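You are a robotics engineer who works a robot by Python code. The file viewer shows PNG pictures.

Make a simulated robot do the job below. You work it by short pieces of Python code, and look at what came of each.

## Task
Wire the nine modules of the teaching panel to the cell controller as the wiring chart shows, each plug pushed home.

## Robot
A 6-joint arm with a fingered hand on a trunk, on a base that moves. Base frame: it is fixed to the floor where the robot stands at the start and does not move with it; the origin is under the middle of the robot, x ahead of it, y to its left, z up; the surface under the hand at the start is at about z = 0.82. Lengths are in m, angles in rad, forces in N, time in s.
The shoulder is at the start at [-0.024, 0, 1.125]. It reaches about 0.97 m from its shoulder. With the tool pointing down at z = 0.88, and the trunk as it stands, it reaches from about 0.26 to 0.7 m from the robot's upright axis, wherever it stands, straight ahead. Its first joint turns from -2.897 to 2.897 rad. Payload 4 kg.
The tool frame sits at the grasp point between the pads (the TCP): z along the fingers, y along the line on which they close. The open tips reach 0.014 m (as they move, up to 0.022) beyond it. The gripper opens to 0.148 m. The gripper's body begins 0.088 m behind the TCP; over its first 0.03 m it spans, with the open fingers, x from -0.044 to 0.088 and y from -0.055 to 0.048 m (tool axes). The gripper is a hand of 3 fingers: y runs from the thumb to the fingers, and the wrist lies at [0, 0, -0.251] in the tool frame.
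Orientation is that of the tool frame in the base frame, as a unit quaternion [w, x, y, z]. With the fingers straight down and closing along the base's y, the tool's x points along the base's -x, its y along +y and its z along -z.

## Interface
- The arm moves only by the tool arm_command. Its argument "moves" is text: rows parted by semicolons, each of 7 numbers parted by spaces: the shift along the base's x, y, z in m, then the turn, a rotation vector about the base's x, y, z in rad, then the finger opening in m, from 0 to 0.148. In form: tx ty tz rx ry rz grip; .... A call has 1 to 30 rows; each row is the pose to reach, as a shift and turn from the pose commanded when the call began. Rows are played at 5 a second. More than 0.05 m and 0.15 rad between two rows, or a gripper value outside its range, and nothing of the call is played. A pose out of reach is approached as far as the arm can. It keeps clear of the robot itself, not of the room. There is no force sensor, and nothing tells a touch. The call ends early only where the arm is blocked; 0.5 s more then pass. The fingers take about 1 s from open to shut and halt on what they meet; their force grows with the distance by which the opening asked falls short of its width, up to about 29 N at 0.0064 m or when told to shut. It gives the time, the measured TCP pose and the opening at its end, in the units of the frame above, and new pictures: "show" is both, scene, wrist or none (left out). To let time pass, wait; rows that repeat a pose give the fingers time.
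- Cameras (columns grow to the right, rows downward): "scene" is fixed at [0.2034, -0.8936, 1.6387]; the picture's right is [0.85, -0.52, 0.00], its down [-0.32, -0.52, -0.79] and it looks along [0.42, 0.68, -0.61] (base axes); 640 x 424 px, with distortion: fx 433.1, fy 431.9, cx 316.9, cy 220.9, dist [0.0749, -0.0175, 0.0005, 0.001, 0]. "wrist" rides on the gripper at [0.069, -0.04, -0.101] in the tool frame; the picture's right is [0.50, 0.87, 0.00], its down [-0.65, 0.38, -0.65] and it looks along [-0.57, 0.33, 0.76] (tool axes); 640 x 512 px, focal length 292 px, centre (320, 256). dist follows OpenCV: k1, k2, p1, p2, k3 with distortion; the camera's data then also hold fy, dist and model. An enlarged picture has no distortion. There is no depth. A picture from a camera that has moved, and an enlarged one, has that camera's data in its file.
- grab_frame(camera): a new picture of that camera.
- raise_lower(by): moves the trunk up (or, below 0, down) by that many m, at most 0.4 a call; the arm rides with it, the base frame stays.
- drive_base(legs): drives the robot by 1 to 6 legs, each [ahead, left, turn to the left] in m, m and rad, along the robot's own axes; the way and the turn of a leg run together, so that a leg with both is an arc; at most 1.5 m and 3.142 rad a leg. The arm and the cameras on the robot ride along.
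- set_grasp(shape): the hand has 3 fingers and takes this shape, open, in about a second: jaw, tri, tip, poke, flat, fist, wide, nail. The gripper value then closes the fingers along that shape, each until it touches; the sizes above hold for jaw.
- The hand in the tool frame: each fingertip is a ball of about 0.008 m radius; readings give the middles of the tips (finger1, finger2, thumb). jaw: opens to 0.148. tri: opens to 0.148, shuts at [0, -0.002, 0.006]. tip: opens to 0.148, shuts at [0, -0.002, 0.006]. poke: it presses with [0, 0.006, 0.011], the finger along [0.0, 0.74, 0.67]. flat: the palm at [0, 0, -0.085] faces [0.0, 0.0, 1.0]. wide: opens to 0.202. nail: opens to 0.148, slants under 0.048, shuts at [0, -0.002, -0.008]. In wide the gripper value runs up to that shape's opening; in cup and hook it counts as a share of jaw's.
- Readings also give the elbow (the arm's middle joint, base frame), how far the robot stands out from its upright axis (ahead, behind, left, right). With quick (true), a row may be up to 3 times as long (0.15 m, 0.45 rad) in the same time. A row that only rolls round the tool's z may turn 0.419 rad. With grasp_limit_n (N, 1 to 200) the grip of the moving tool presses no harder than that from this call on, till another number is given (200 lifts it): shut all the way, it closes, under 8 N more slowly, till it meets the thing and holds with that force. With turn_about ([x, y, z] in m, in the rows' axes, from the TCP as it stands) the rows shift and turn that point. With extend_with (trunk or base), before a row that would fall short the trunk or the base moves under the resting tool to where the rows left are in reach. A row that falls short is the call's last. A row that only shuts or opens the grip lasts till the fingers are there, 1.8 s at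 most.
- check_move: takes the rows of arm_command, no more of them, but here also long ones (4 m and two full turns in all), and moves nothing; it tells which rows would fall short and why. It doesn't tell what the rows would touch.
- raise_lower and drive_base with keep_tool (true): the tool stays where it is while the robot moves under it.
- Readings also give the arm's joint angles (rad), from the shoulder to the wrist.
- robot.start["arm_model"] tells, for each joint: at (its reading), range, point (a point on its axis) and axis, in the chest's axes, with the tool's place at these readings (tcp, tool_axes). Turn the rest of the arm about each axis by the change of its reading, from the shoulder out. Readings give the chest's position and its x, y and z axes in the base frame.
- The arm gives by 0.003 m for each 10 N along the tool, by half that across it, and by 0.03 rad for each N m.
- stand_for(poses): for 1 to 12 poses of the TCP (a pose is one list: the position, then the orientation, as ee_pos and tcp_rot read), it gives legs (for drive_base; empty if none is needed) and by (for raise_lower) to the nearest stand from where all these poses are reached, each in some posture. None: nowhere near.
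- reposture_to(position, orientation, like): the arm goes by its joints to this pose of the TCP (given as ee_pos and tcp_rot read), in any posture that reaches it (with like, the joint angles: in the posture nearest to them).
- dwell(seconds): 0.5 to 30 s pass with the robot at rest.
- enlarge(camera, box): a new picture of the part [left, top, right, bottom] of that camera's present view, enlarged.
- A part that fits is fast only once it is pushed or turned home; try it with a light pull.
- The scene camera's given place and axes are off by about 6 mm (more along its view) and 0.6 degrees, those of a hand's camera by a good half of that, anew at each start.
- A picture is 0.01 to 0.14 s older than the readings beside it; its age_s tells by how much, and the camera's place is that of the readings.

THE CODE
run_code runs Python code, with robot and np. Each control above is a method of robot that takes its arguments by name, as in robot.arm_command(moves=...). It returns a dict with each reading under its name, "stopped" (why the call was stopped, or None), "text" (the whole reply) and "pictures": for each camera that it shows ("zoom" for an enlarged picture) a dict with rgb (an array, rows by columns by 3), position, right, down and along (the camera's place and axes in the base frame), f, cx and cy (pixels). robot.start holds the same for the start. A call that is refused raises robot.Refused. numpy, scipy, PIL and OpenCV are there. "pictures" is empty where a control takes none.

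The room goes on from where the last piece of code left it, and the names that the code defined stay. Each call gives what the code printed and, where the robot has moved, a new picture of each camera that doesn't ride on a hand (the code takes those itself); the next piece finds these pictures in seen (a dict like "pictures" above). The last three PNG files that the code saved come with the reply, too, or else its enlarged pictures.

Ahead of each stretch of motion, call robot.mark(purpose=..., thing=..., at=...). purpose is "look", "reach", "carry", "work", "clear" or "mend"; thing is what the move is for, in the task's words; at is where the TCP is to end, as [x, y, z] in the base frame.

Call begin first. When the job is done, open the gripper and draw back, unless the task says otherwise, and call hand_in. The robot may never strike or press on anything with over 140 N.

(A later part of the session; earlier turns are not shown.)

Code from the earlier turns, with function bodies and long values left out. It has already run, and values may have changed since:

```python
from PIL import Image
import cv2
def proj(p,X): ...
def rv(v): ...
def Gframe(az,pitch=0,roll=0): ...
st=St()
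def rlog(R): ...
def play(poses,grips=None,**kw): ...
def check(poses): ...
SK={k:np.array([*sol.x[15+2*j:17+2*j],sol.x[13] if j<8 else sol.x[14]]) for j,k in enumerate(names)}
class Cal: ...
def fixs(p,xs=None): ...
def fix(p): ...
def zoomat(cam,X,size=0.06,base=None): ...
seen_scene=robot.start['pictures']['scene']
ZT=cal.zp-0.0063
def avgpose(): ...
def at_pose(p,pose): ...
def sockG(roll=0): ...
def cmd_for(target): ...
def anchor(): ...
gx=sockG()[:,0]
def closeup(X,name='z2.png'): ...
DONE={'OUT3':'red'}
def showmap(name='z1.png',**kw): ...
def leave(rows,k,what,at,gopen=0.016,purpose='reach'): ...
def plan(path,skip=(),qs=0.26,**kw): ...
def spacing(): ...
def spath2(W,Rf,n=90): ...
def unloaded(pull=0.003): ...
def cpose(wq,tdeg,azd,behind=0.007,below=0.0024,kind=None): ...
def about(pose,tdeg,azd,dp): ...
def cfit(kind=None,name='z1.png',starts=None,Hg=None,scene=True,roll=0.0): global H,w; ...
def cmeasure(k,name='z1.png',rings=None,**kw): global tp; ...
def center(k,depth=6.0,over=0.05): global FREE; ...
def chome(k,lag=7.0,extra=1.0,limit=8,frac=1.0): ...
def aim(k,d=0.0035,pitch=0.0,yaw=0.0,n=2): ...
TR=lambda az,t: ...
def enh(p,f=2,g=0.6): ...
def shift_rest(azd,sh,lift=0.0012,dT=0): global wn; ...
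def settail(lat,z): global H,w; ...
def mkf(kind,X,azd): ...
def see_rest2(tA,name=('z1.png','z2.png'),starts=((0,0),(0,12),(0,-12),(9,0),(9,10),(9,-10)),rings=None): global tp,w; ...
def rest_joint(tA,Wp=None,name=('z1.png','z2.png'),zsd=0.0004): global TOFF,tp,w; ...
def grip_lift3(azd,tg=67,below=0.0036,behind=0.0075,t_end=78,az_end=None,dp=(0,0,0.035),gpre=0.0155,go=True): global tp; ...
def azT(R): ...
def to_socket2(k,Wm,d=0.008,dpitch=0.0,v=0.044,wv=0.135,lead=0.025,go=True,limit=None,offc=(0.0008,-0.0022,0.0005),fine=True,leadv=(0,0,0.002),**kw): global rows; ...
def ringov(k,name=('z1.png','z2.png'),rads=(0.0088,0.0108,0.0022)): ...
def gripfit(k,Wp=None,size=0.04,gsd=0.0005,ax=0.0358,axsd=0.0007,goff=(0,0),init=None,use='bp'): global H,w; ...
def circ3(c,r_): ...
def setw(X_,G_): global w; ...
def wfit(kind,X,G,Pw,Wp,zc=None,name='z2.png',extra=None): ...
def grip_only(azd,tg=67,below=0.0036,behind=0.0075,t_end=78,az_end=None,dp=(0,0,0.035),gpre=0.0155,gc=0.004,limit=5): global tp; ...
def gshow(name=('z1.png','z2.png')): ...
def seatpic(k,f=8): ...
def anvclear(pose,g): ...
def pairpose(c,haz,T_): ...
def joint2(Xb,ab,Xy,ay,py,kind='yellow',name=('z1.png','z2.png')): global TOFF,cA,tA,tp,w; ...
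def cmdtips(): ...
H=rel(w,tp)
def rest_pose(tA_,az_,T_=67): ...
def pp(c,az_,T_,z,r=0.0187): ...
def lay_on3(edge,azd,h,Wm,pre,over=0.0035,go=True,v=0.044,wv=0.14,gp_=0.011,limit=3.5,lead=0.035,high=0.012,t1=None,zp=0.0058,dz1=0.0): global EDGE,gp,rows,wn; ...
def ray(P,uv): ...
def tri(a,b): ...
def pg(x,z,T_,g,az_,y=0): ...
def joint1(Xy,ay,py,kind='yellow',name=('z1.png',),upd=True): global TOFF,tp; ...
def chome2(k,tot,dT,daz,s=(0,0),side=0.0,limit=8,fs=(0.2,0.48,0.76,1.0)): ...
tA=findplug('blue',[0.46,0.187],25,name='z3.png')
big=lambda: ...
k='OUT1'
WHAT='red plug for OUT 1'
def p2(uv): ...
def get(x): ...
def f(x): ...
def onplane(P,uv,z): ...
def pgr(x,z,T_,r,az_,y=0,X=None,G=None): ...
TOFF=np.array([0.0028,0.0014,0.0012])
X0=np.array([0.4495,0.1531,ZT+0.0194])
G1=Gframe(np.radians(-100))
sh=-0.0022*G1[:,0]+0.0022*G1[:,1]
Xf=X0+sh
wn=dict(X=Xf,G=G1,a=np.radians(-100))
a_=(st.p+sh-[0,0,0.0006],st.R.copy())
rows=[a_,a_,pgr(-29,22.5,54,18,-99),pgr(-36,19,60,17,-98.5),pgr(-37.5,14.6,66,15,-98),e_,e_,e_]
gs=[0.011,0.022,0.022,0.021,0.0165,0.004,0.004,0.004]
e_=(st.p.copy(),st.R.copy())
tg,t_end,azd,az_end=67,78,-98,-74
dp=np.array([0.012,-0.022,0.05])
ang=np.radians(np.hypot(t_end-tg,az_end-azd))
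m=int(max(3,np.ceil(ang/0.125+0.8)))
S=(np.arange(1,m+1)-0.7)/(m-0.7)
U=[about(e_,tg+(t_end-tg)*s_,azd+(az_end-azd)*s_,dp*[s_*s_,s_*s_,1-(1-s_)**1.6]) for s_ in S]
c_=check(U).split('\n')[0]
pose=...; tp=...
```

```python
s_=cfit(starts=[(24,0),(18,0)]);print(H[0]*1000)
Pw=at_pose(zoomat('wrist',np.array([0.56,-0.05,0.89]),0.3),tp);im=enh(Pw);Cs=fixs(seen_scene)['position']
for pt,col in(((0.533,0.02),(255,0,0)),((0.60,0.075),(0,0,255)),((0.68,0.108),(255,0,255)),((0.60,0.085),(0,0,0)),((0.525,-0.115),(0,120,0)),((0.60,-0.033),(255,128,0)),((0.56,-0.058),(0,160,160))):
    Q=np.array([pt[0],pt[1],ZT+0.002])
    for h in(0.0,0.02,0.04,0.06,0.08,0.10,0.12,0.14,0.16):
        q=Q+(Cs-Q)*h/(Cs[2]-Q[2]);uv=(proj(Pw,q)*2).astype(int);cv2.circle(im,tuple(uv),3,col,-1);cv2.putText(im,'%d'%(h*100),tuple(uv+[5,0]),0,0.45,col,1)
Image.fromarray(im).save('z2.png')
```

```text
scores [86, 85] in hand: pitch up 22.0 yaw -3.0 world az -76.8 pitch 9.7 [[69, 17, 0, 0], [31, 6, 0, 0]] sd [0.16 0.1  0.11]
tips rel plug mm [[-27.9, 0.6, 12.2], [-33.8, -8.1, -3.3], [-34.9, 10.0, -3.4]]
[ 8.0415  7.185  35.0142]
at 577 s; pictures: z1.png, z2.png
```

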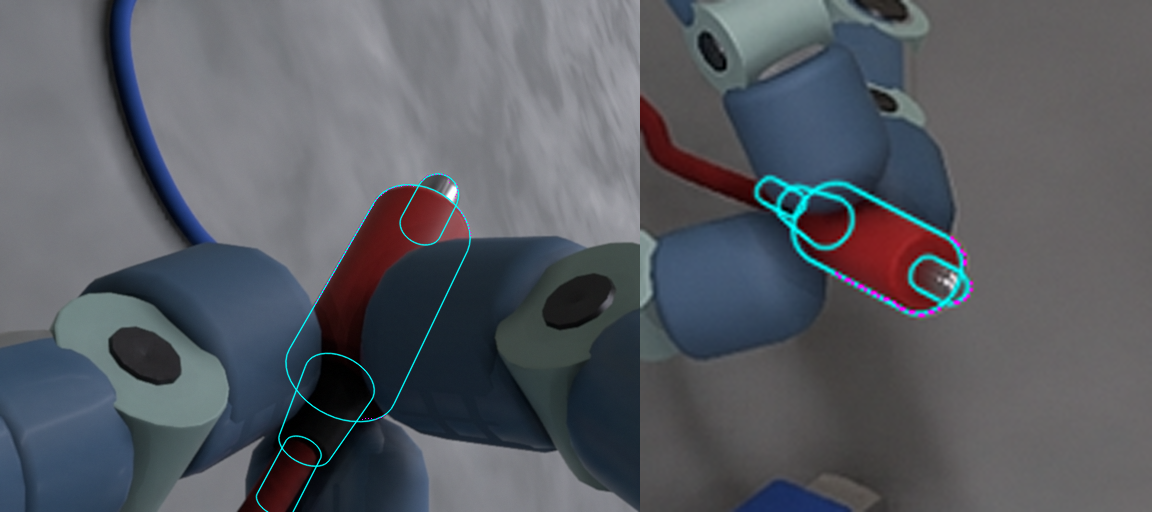

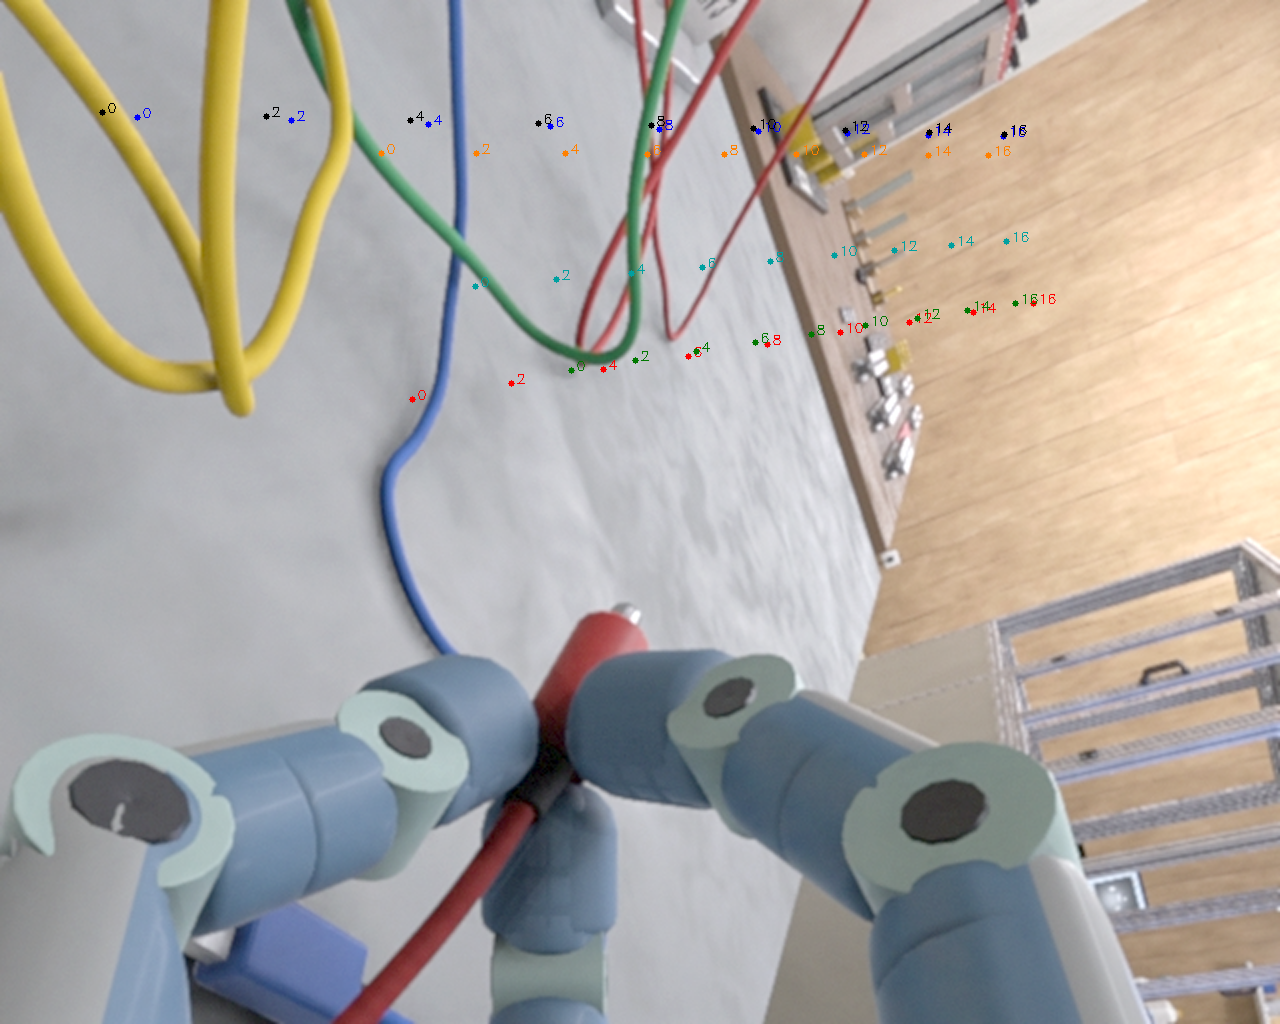

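```python
Wm=[[0.468,0.065,0.918,-63,70],[0.492,-0.03,0.925,-44,64],[0.545,-0.072,0.915,-19,64],[0.612,-0.073,0.903,-5,67]]
e=to_socket2(k,Wm,d=0.0095,dpitch=2,offc=(0.0015,0.0,0.0008),rings=['OUT1','OUT2','BLOWER','PENDANT','USB','LAMPS','OUT3'],starts=[(22,-3),(12,0),(4,0)])
```

```text
q start [-40, 57, 0, 100, 115, -89, 47] end [18, 47, 0, 115, -19, -60, 66] min|q6| 60 limit margin 4 ikerr 0.0000
clear {'panel': (0.033, 'tips', 1.0), 'plugs': (0.029, 'tips', 1.0), 'table': (0.045, 'palm', 0.0)}
14 rows
every row is in reach pin to face [267. 260. 252. 240. 226. 210. 193. 175. 156. 129.  95.  56.  24.  11.] end az,T [-1.5 70. ]
t 580.2 stopped: None pos [ 0.6747 -0.0655  0.897 ] err mm [-0.3 -1.8  0.4] deg [0.36 0.34 0.05] gap 0.0099 q [19, 47, 0, 115, -20, -60, 67]
[[0.0089, 0.0053, 0.0051], [-0.0088, 0.0056, 0.0044], [0.0, -0.011, 0.0044]] spacing 18.8
true [ 0.6744 -0.0653  0.8979] true-cmd mm [-0.65 -1.65  1.31] [0.22 0.36 0.05] 4
scores [83, 83, 82, 81] in hand: pitch up 19.9 yaw -5.1 world az -6.1 pitch -0.4 [[60, 16, 0, 0], [51, 22, 0, 0]] sd [0.11 0.08 0.12]
tips rel plug mm [[-29.1, 0.3, 12.1], [-34.2, -9.3, -1.9], [-36.0, 9.4, -2.6]]
TIP rel socket mm [-10.73  -2.64  -2.21] front gap 20.03 roll,pitch(down+),yaw [ 0.2  0.4 -1.9] [-52.   -1.3  -1.9]
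at 580 s; pictures: scene, z1.png, z2.png
```

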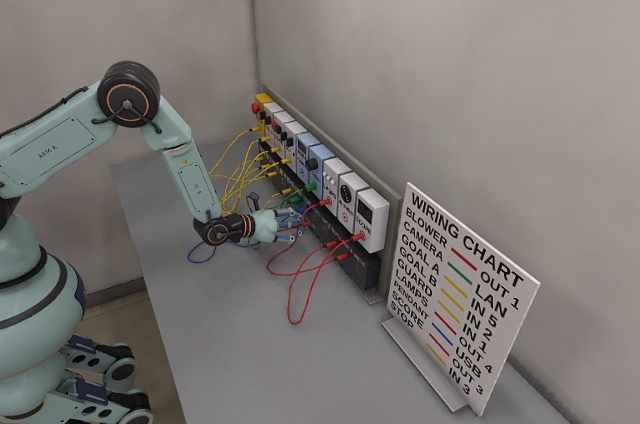

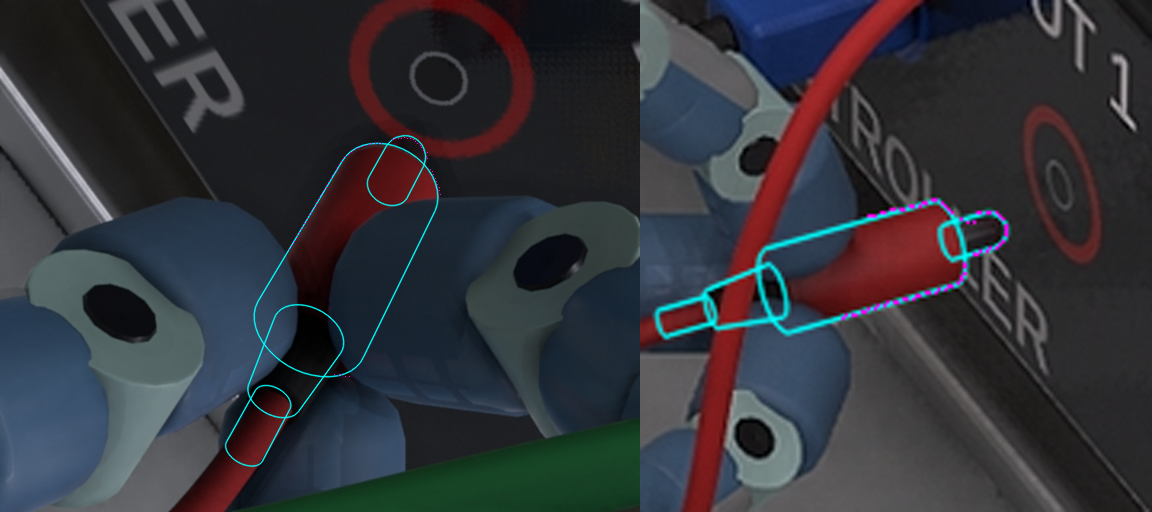

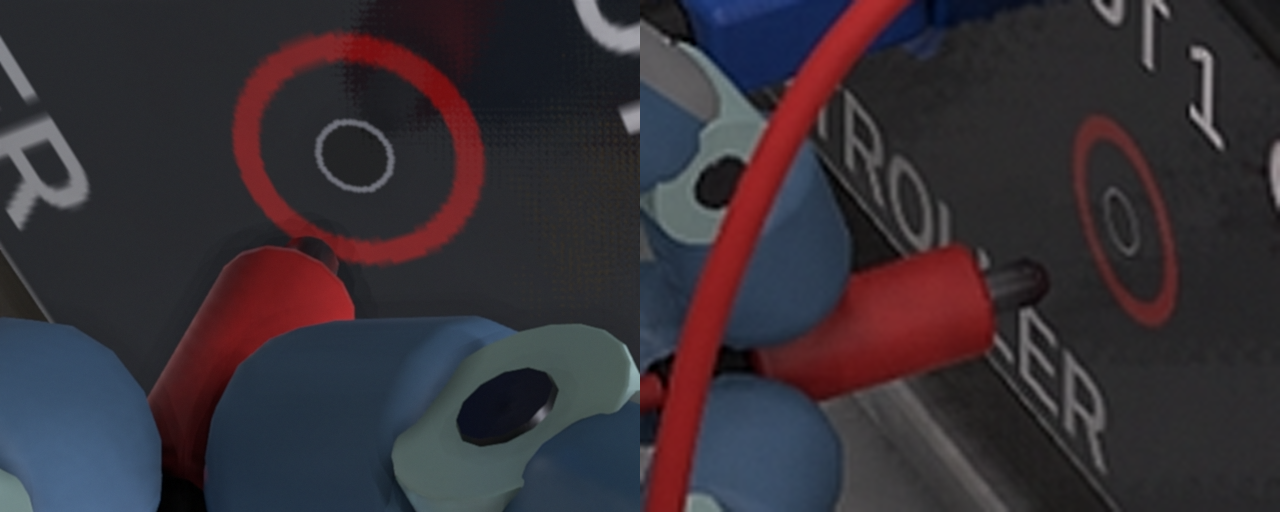

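```python
RG1=['OUT1','OUT2','BLOWER','PENDANT','USB','LAMPS','OUT3']
robot.mark(purpose='work',thing=WHAT+': line up with '+k,at=[float(x) for x in st.p+0.007*gx])
aim(k,0.0033,pitch=0.5,yaw=-0.5);e=cmeasure(k,rings=RG1,starts=[(19,-5)]);closeup(SK[k]-0.012*gx)
```

```text
t 581.0 stopped: None pos [ 0.6829 -0.0637  0.8996] err mm [ 0.4 -1.   1.5] deg [0.24 0.19 0.16] gap 0.0095 q [19, 47, 0, 114, -21, -60, 67]
[[0.0089, 0.0053, 0.0051], [-0.0088, 0.0056, 0.0044], [0.0, -0.011, 0.0044]]
true [ 0.6822 -0.0631  0.9002] true-cmd mm [-0.27 -0.39  2.08] [0.18 0.16 0.12] 3
scores [75, 71] in hand: pitch up 16.8 yaw -4.6 world az -4.3 pitch -2.4 [[54, 12, 0, 0], [51, 21, 0, 0]] sd [0.12 0.09 0.09]
tips rel plug mm [[-29.8, -0.0, 12.4], [-34.2, -9.1, -2.1], [-35.8, 9.6, -2.3]]
TIP rel socket mm [-2.97  1.49 -1.46] front gap 12.26 roll,pitch(down+),yaw [-1.7  2.4 -0. ] [-44.2   1.5   0.3]
at 581 s; pictures: scene, z1.png, z2.png
```

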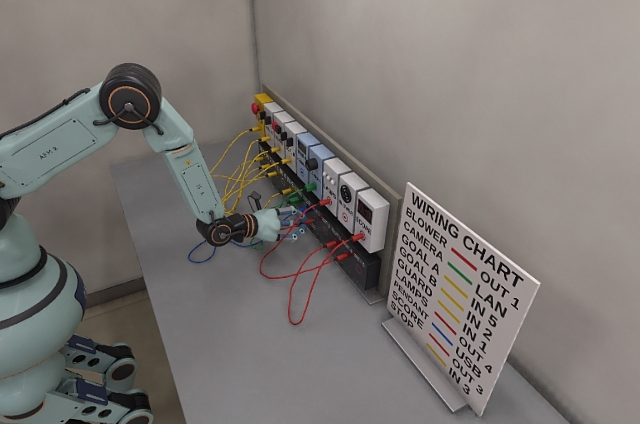

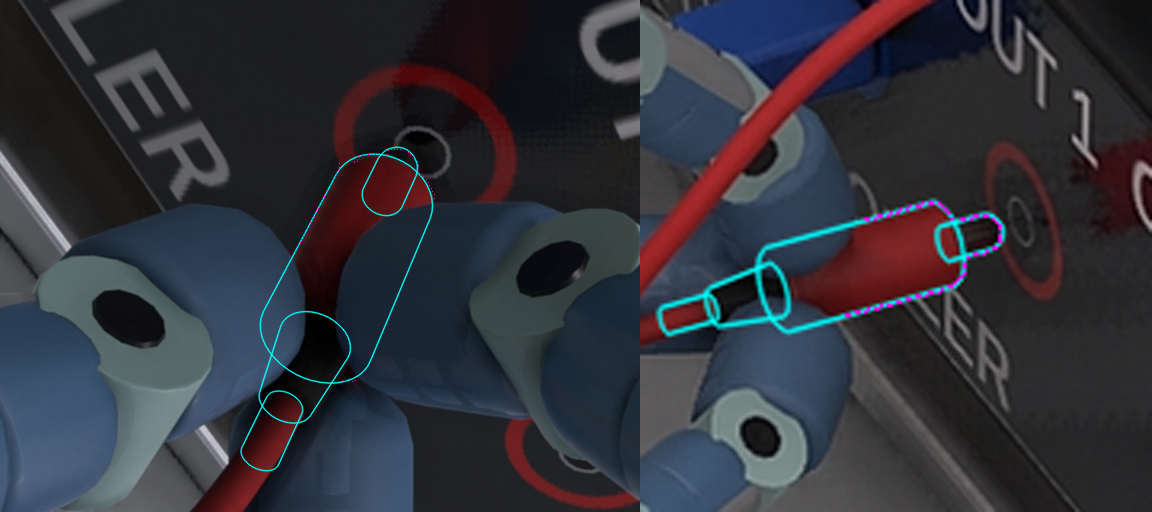

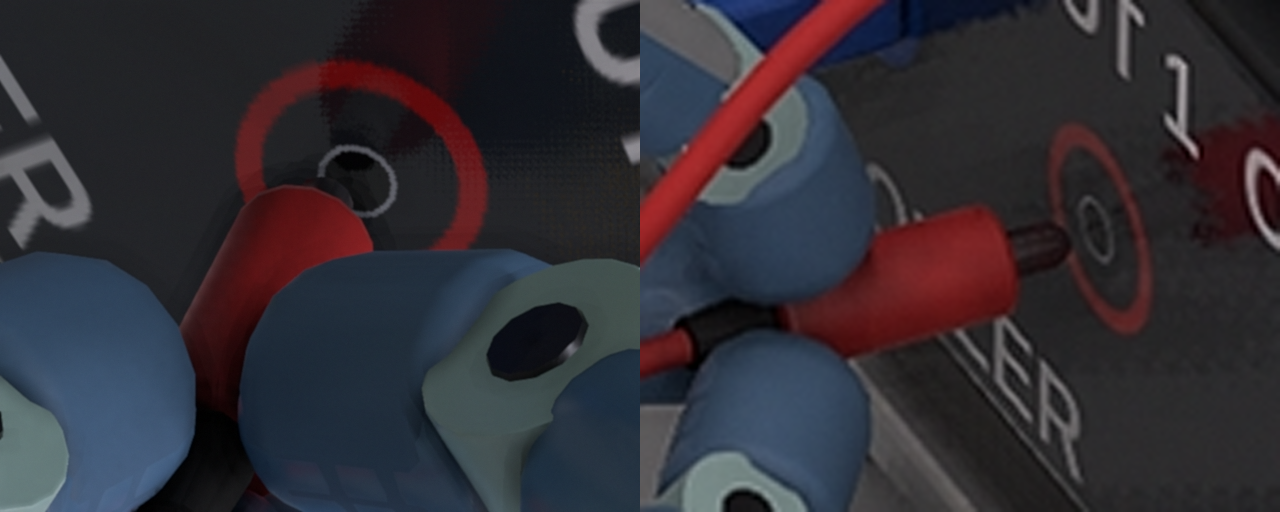

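```python
G=sockG();cl=np.array([0,0,0.004]);c0=st.p+st.R@cl;R0=st.R.copy();out=[]
for q in(0.25,0.5,0.75,1,1,1,1):
    R_=rv(-G[:,1]*np.radians(11)*q)@R0;out.append((c0+G@np.array([-0.003*min(1,2*q),-0.001*q,0])-R_@cl,R_))
r=play(out);print(r['fingertips']);e=cmeasure(k,rings=RG1,starts=[(10,-4),(4,-3),(0,0)]);closeup(SK[k]-0.015*gx)
```

```text
t 582.6 stopped: None pos [ 0.6786 -0.0632  0.8969] err mm [-0.6  0.3 -0.4] deg [0.28 0.1  0.34] gap 0.0095 q [19, 54, 0, 113, -19, -77, 64]
[[0.0089, 0.0053, 0.0051], [-0.0088, 0.0056, 0.0044], [0.0, -0.011, 0.0044]]
true [ 0.6787 -0.0639  0.899 ] true-cmd mm [-0.5  -0.36  1.62] [0.09 0.16 0.1 ] 4
scores [72, 71, 71, -304] in hand: pitch up 15.2 yaw -4.4 world az -4.3 pitch 6.9 [[46, 13, 0, 0], [57, 24, 0, 0]] sd [0.12 0.09 0.1 ]
tips rel plug mm [[-30.2, -0.1, 12.4], [-34.2, -9.2, -2.3], [-35.7, 9.5, -2.5]]
TIP rel socket mm [-5.95  0.63  5.31] front gap 15.18 roll,pitch(down+),yaw [-1.8 -6.9 -0.1] [-46.9   0.6   0.3]
at 583 s; pictures: scene, z1.png, z2.png
```

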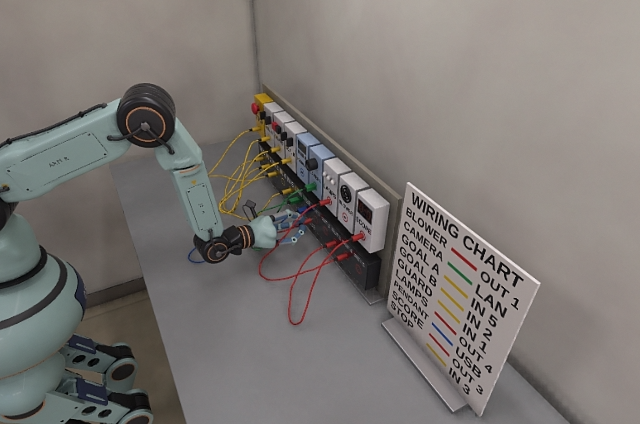

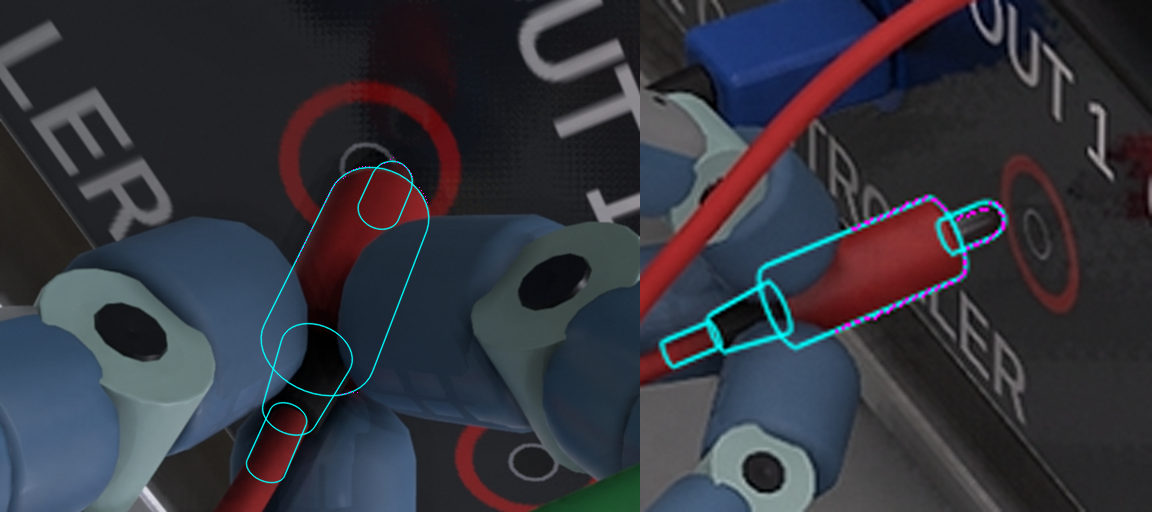

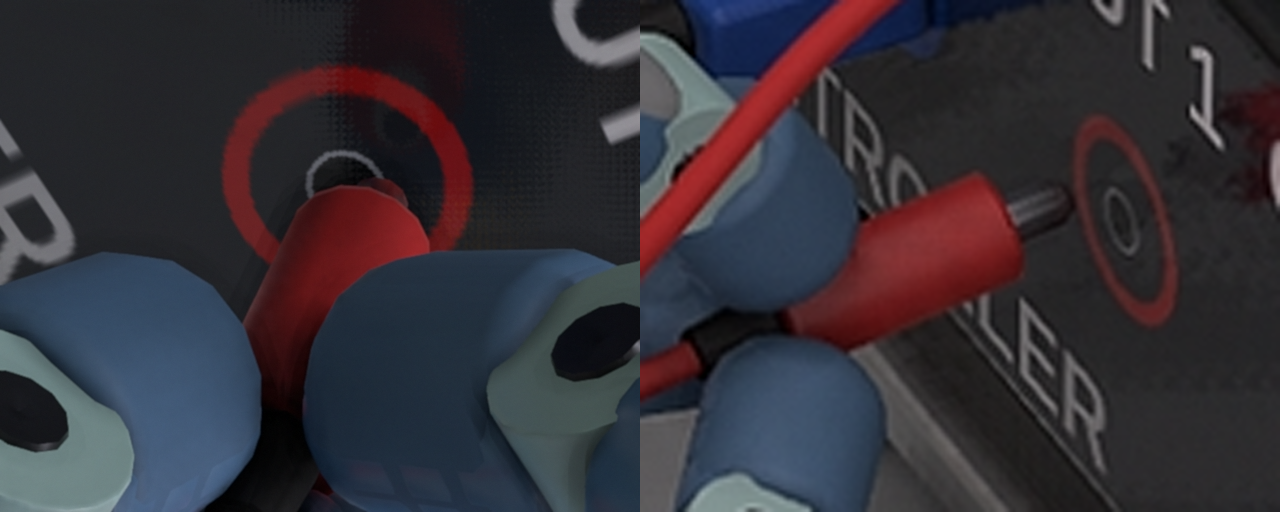

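```python
aim(k,0.0033,pitch=2.5,yaw=-0.3);e=cmeasure(k,rings=RG1,starts=[(14,-4)]);closeup(SK[k]-0.012*gx)
```

```text
t 583.4 stopped: None pos [ 0.6829 -0.064   0.8966] err mm [1.1 0.1 0.9] deg [-0.02  0.04  0.27] gap 0.0095 q [19, 51, 0, 113, -20, -70, 65]
[[0.0089, 0.0053, 0.0051], [-0.0088, 0.0056, 0.0044], [0.0, -0.011, 0.0044]]
true [ 0.6822 -0.0641  0.8976] true-cmd mm [ 0.39 -0.05  1.95] [-0.1   0.09  0.3 ] 5
scores [75, 75] in hand: pitch up 15.3 yaw -4.3 world az -4.2 pitch 2.7 [[49, 12, 0, 0], [54, 22, 0, 0]] sd [0.11 0.09 0.1 ]
tips rel plug mm [[-29.9, -0.1, 12.3], [-33.9, -9.3, -2.3], [-35.4, 9.5, -2.6]]
TIP rel socket mm [-2.72  0.67  0.5 ] front gap 12.01 roll,pitch(down+),yaw [-1.7 -2.7 -0. ] [-44.    0.6  -1.4]
at 583 s; pictures: scene, z1.png, z2.png
```

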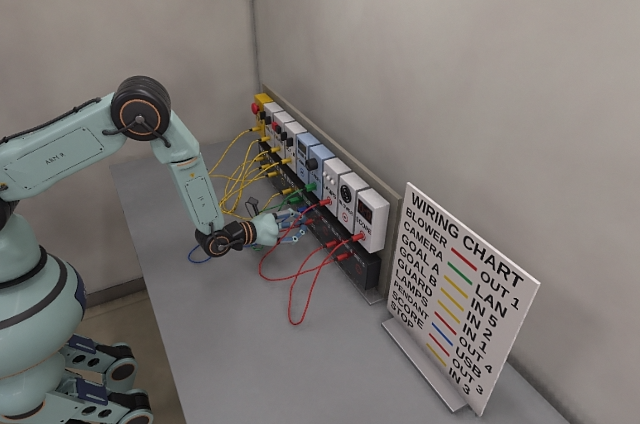

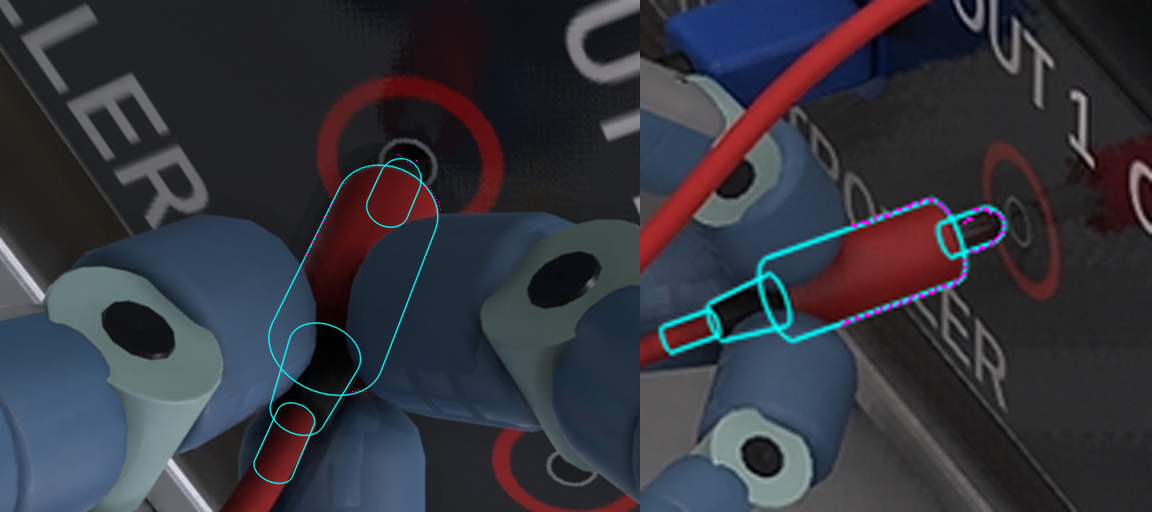

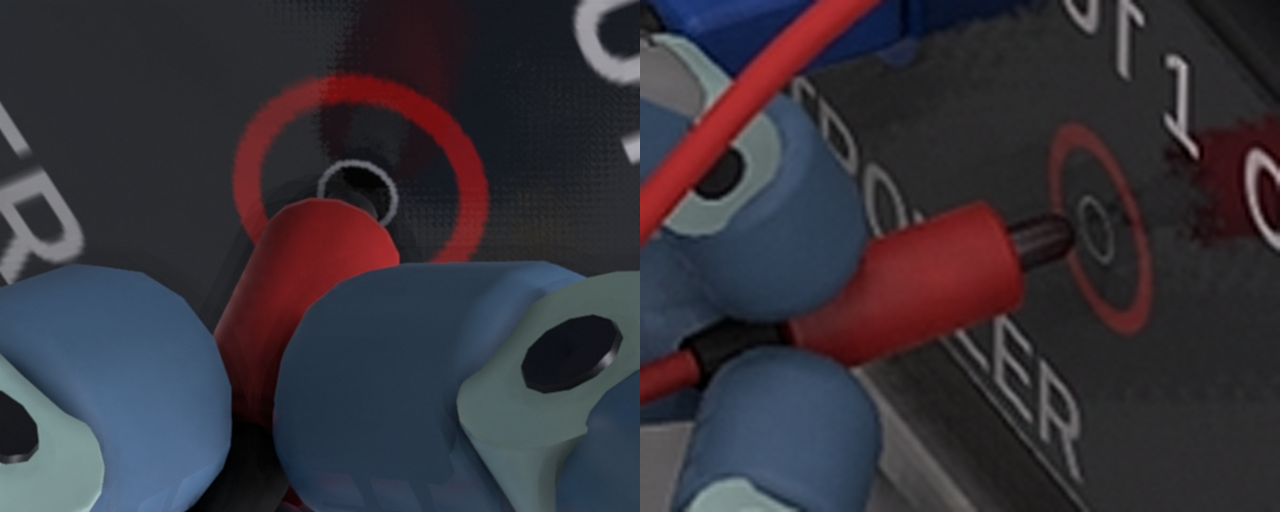

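```python
center(k,6)
```

```text
t 584.6 stopped: None pos [ 0.6881 -0.0652  0.8968] err mm [-2.4  0.2  1. ] deg [0.08 0.26 0.45] gap 0.0089 q [19, 52, 0, 112, -20, -69, 65]
[[0.0089, 0.0053, 0.0051], [-0.0088, 0.0056, 0.0044], [0.0, -0.011, 0.0044]]
true [ 0.6887 -0.0655  0.8971] true-cmd mm [-1.74 -0.08  1.32] [0.03 0.3  0.39] 2
true [ 0.6887 -0.0655  0.8971] true-cmd mm [-1.74 -0.08  1.32] [0.03 0.3  0.39] 2
red front [ 0.7258 -0.0677  0.8952] az -3.6 pitch 4.1 roll -0.0 res 0.09 [[46, 0, 0, 0], [52, 0, 0, 0]] sd mm [0.23 0.12 0.15] deg [0.  0.9 0.8] {}
tips rel plug mm [[-29.0, 0.3, 12.9], [-33.5, -9.2, -1.3], [-34.9, 9.5, -2.1]]
TIP rel socket mm [3.33 0.19 0.21] front gap 5.95 roll,pitch(down+),yaw [ 0.  -4.1  0.6]
lag 2.1 (array([3.3262, 0.1886, 0.2104]), array([-37.8675,  -0.2786,  -2.714 ]))
at 585 s; pictures: scene, z1.png, z2.png
```

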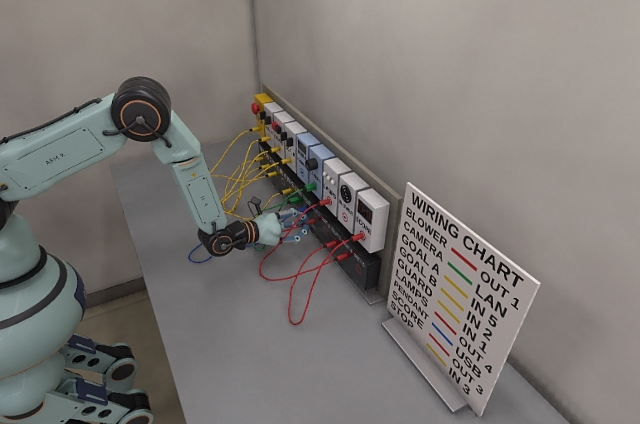

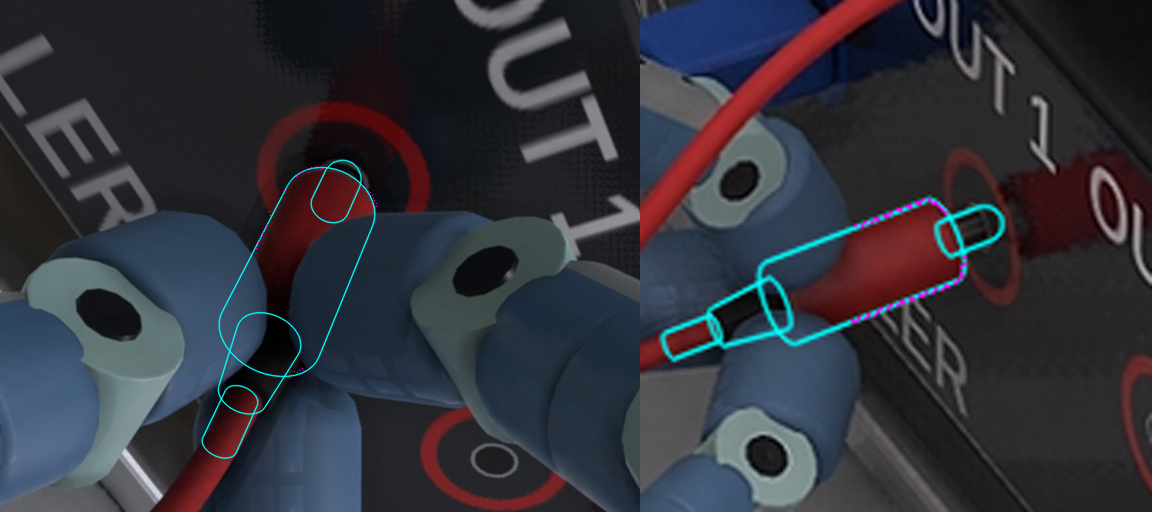

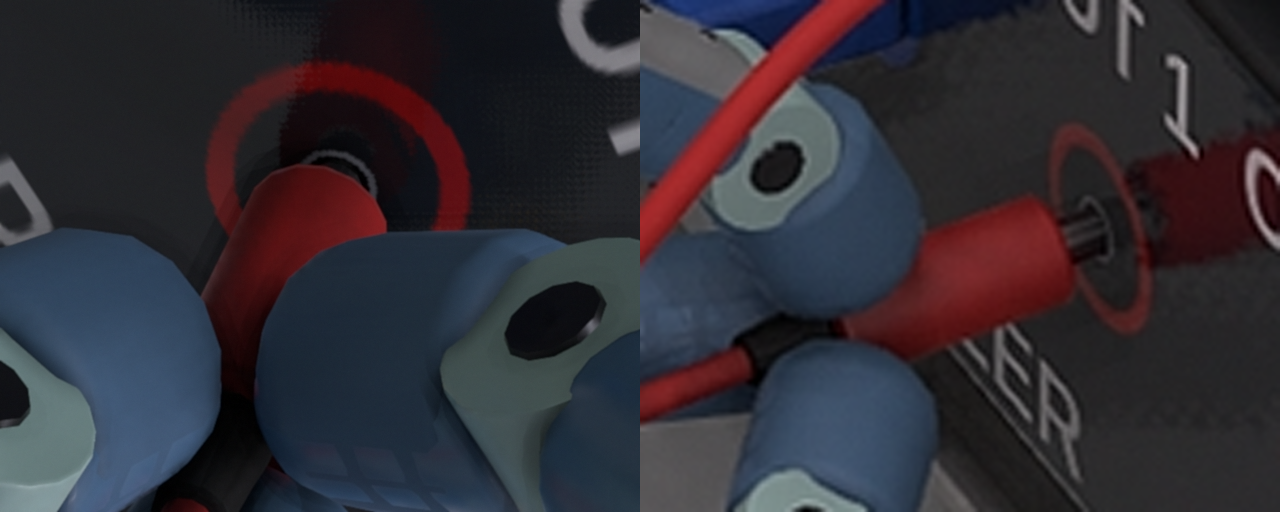

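```python
st.g=0;chome(k)
```

```text
advance 12.1 tail [0.3 2.7] side 0.2
t 585.6 stopped: None pos [ 0.6956 -0.065   0.8981] err mm [-7.   0.8 -0.4] deg [0.08 0.57 0.36] gap 0.0102 q [19, 52, 0, 110, -20, -67, 65]
[[0.0089, 0.0053, 0.0051], [-0.0095, 0.0046, 0.004], [0.0, -0.011, 0.0044]]
true [ 0.6961 -0.0664  0.8991] true-cmd mm [-6.52 -0.58  0.66] [-0.05  0.56  0.31] 4
true [ 0.6961 -0.0664  0.8991] true-cmd mm [-6.52 -0.58  0.66] [-0.05  0.56  0.31] 4
red front [ 0.7362 -0.0685  0.8956] az -4.1 pitch 0.4 roll -0.0 res 0.13 [[38, 0, 0, 0], [58, 0, 0, 0]] sd mm [0.37 0.18 0.18] deg [0.  1.1 1.1] {}
tips rel plug mm [[-32.7, -0.3, 12.7], [-37.0, -9.4, -2.7], [-37.8, 8.9, -2.6]]
TIP rel socket mm [13.78  0.05 -0.  ] front gap -4.48 roll,pitch(down+),yaw [ 0.  -0.4  0.2]
lag 6.9 (array([13.7757,  0.0517, -0.0005]), array([-27.5229,  -0.0644,  -0.3169]))
at 586 s; pictures: scene, z1.png, z2.png
```

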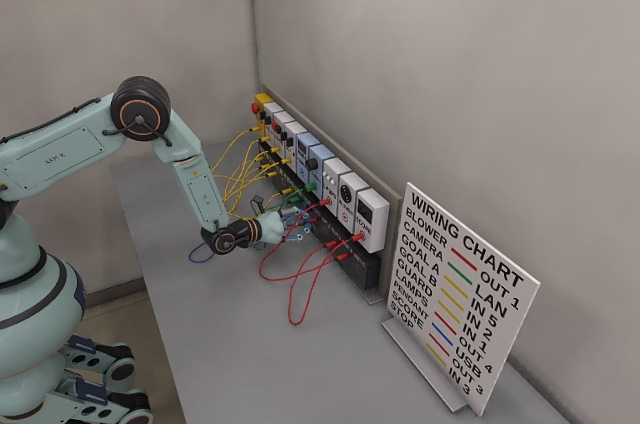

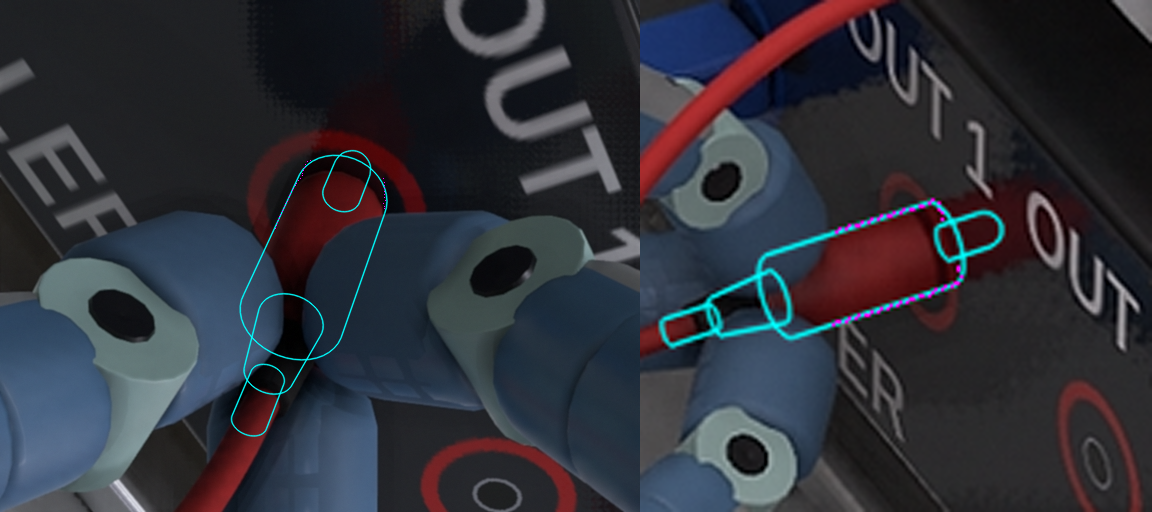

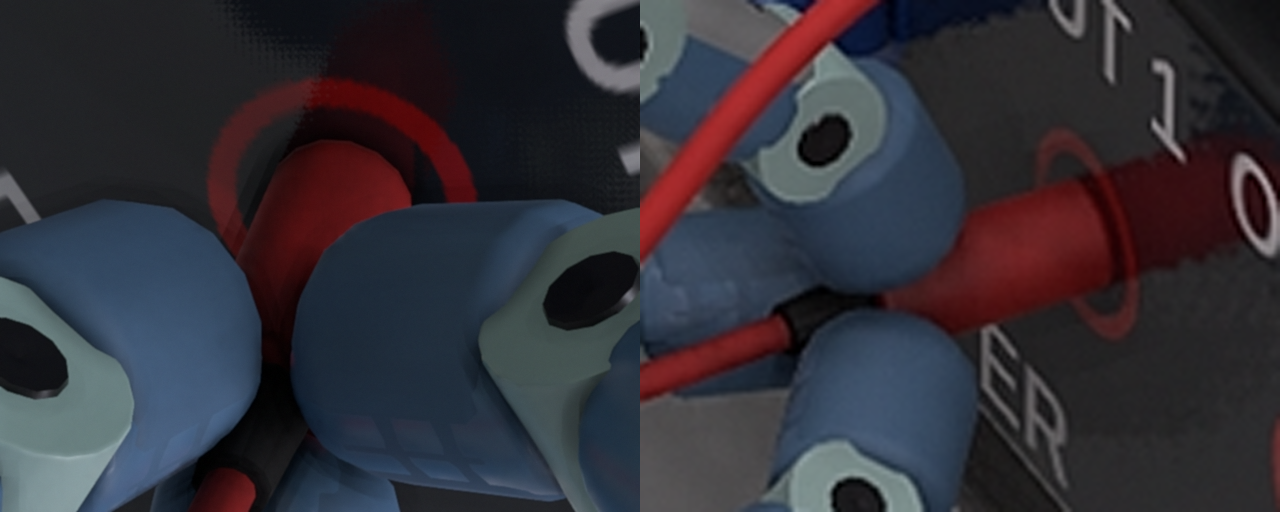

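```python
DONE['OUT1']='red';Image.fromarray(seatpic('OUT1',6)).save('z2.png');showmap('z1.png')
P=fix(zoomat('scene',np.array([0.5,0.2,0.83]),0.36));Image.fromarray(enh(P)).save('z3.png')
```

```text
at 586 s; pictures: z2.png, z1.png, z3.png
```

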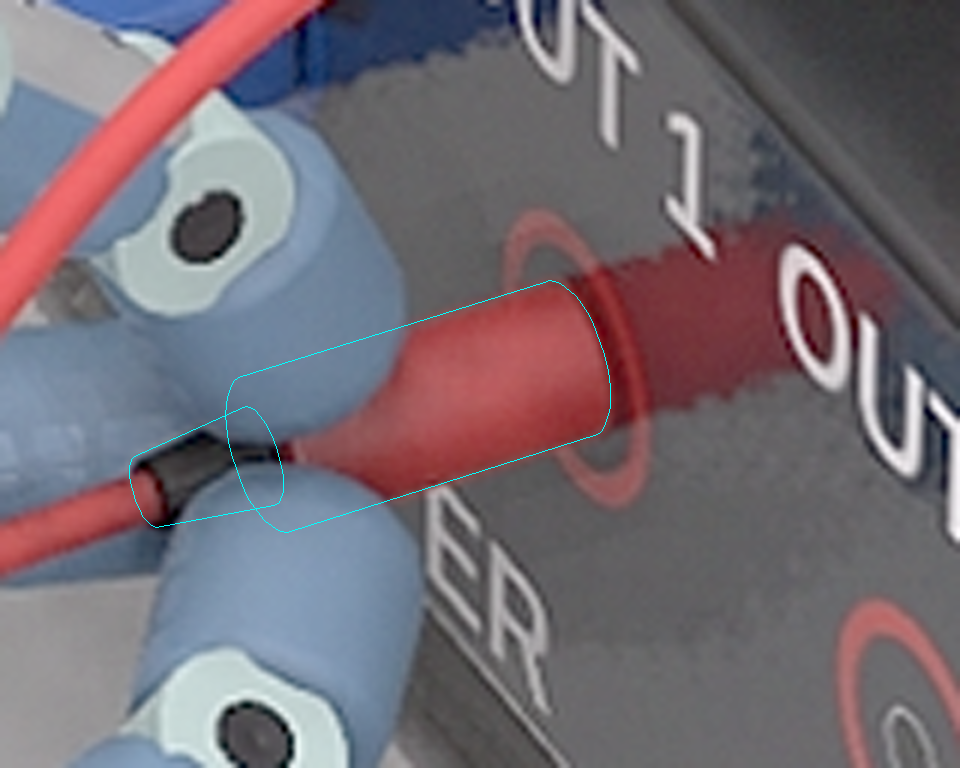

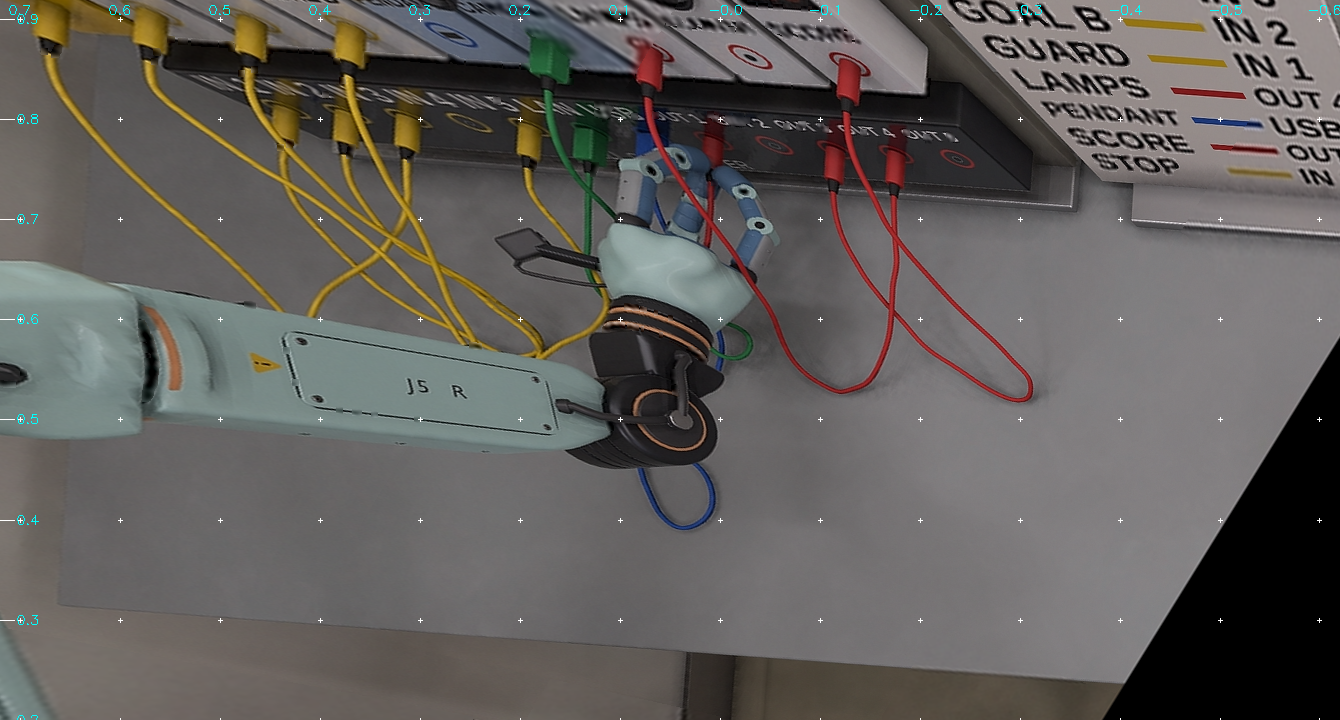

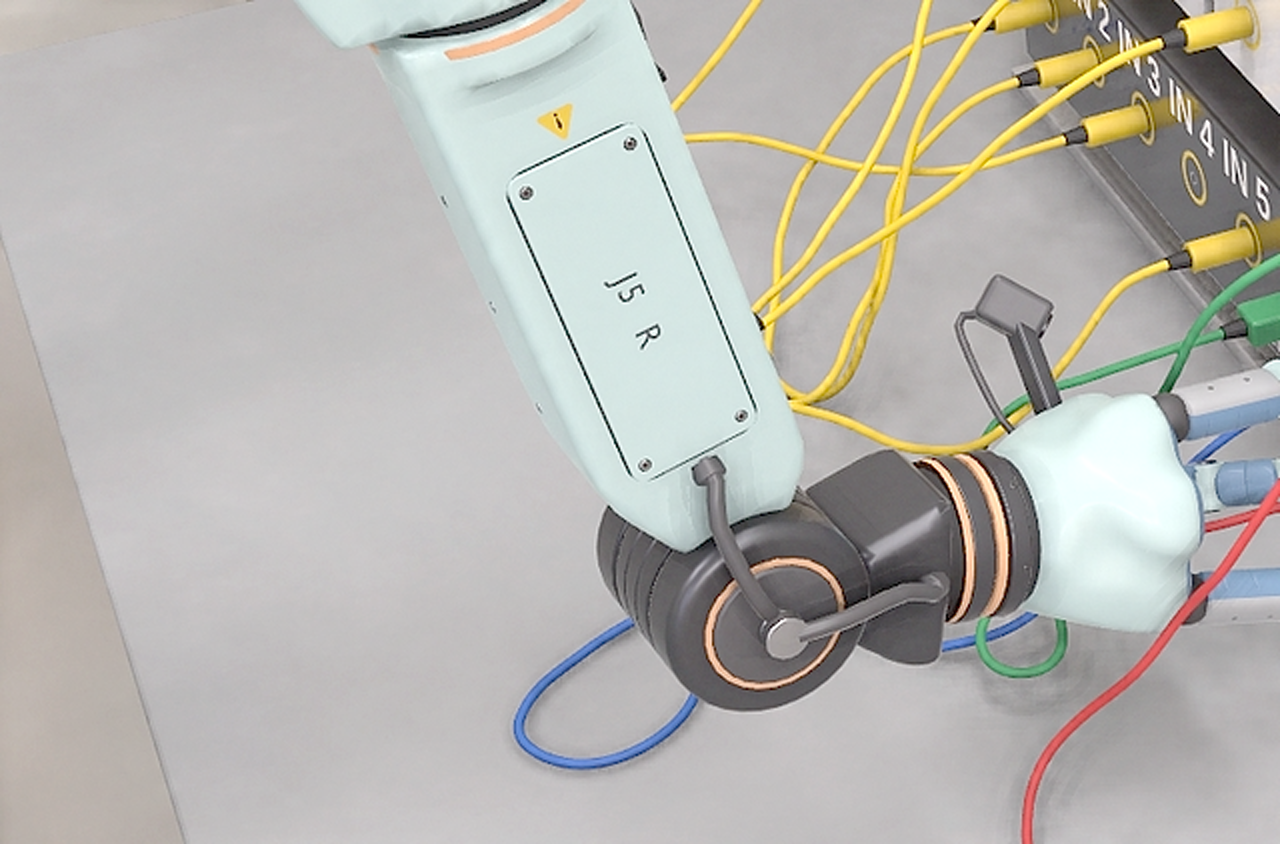

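```python
a0=unloaded(0.002);az0,T0=azT(a0[1]);dR=rlog(TR(np.radians(az0),np.radians(T0)).T@a0[1])
W=[list(a0[0])+[az0,T0],list(a0[0]-0.06*gx+[0,0,0.008])+[az0,T0-4],[0.56,-0.06,0.925,4,63],[0.50,-0.035,0.945,38,52],[0.465,0.02,0.935,82,44]]
path=spath2(W,TR);n=len(path);path=[(p_,R_@rv(dR*max(0,1-i/(0.3*n)))) for i,(p_,R_) in enumerate(path)]
rows=plan(path,skip=['OUT1'],v=0.044,w=0.14,qs=0.27);c_=check([a0]+rows).split('\n')[0];print(c_)
if 'every row' in c_:
    k='BLOWER';WHAT='red plug for BLOWER';leave(rows,'OUT1',WHAT,[0.5,0.27,0.835],gopen=0.023)
    TOFF=np.array([0.0012,-0.0005,0.0006]);pose=avgpose();tp=(pose[0]+TOFF,pose[1]);showmap('z1.png')
    Pw=at_pose(zoomat('wrist',np.array([0.5,0.16,0.83]),0.5),tp);Image.fromarray(enh(Pw)).save('z2.png');Image.fromarray(seatpic('OUT1',5)).save('z3.png')
```

```text
q start [18, 52, 0, 111, -19, -68, 65] end [30, 32, 0, 111, -129, -63, 90] min|q6| 53 limit margin 12 ikerr 0.0000
clear {'panel': (0.015, 'tips', 0.0), 'board': (0.055, 'tips', 0.0), 'plugs': (0.018, 'knuckle', 0.0), 'table': (0.053, 'palm', 0.0)}
15 rows
every row is in reach
t 586.5 stopped: None pos [ 0.693  -0.0654  0.8992] err mm [-0.3  0.   0.7] deg [0.12 0.22 0.62] gap 0.0088 q [19, 51, 0, 111, -20, -68, 65]
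t 590.4 stopped: None pos [0.4651 0.0193 0.9355] err mm [ 0.1 -0.7  0.5] deg [-0.21  0.24  0.05] gap 0.0241 q [30, 32, 0, 111, -129, -63, 90]
at 590 s; pictures: scene, z1.png, z2.png, z3.png
```

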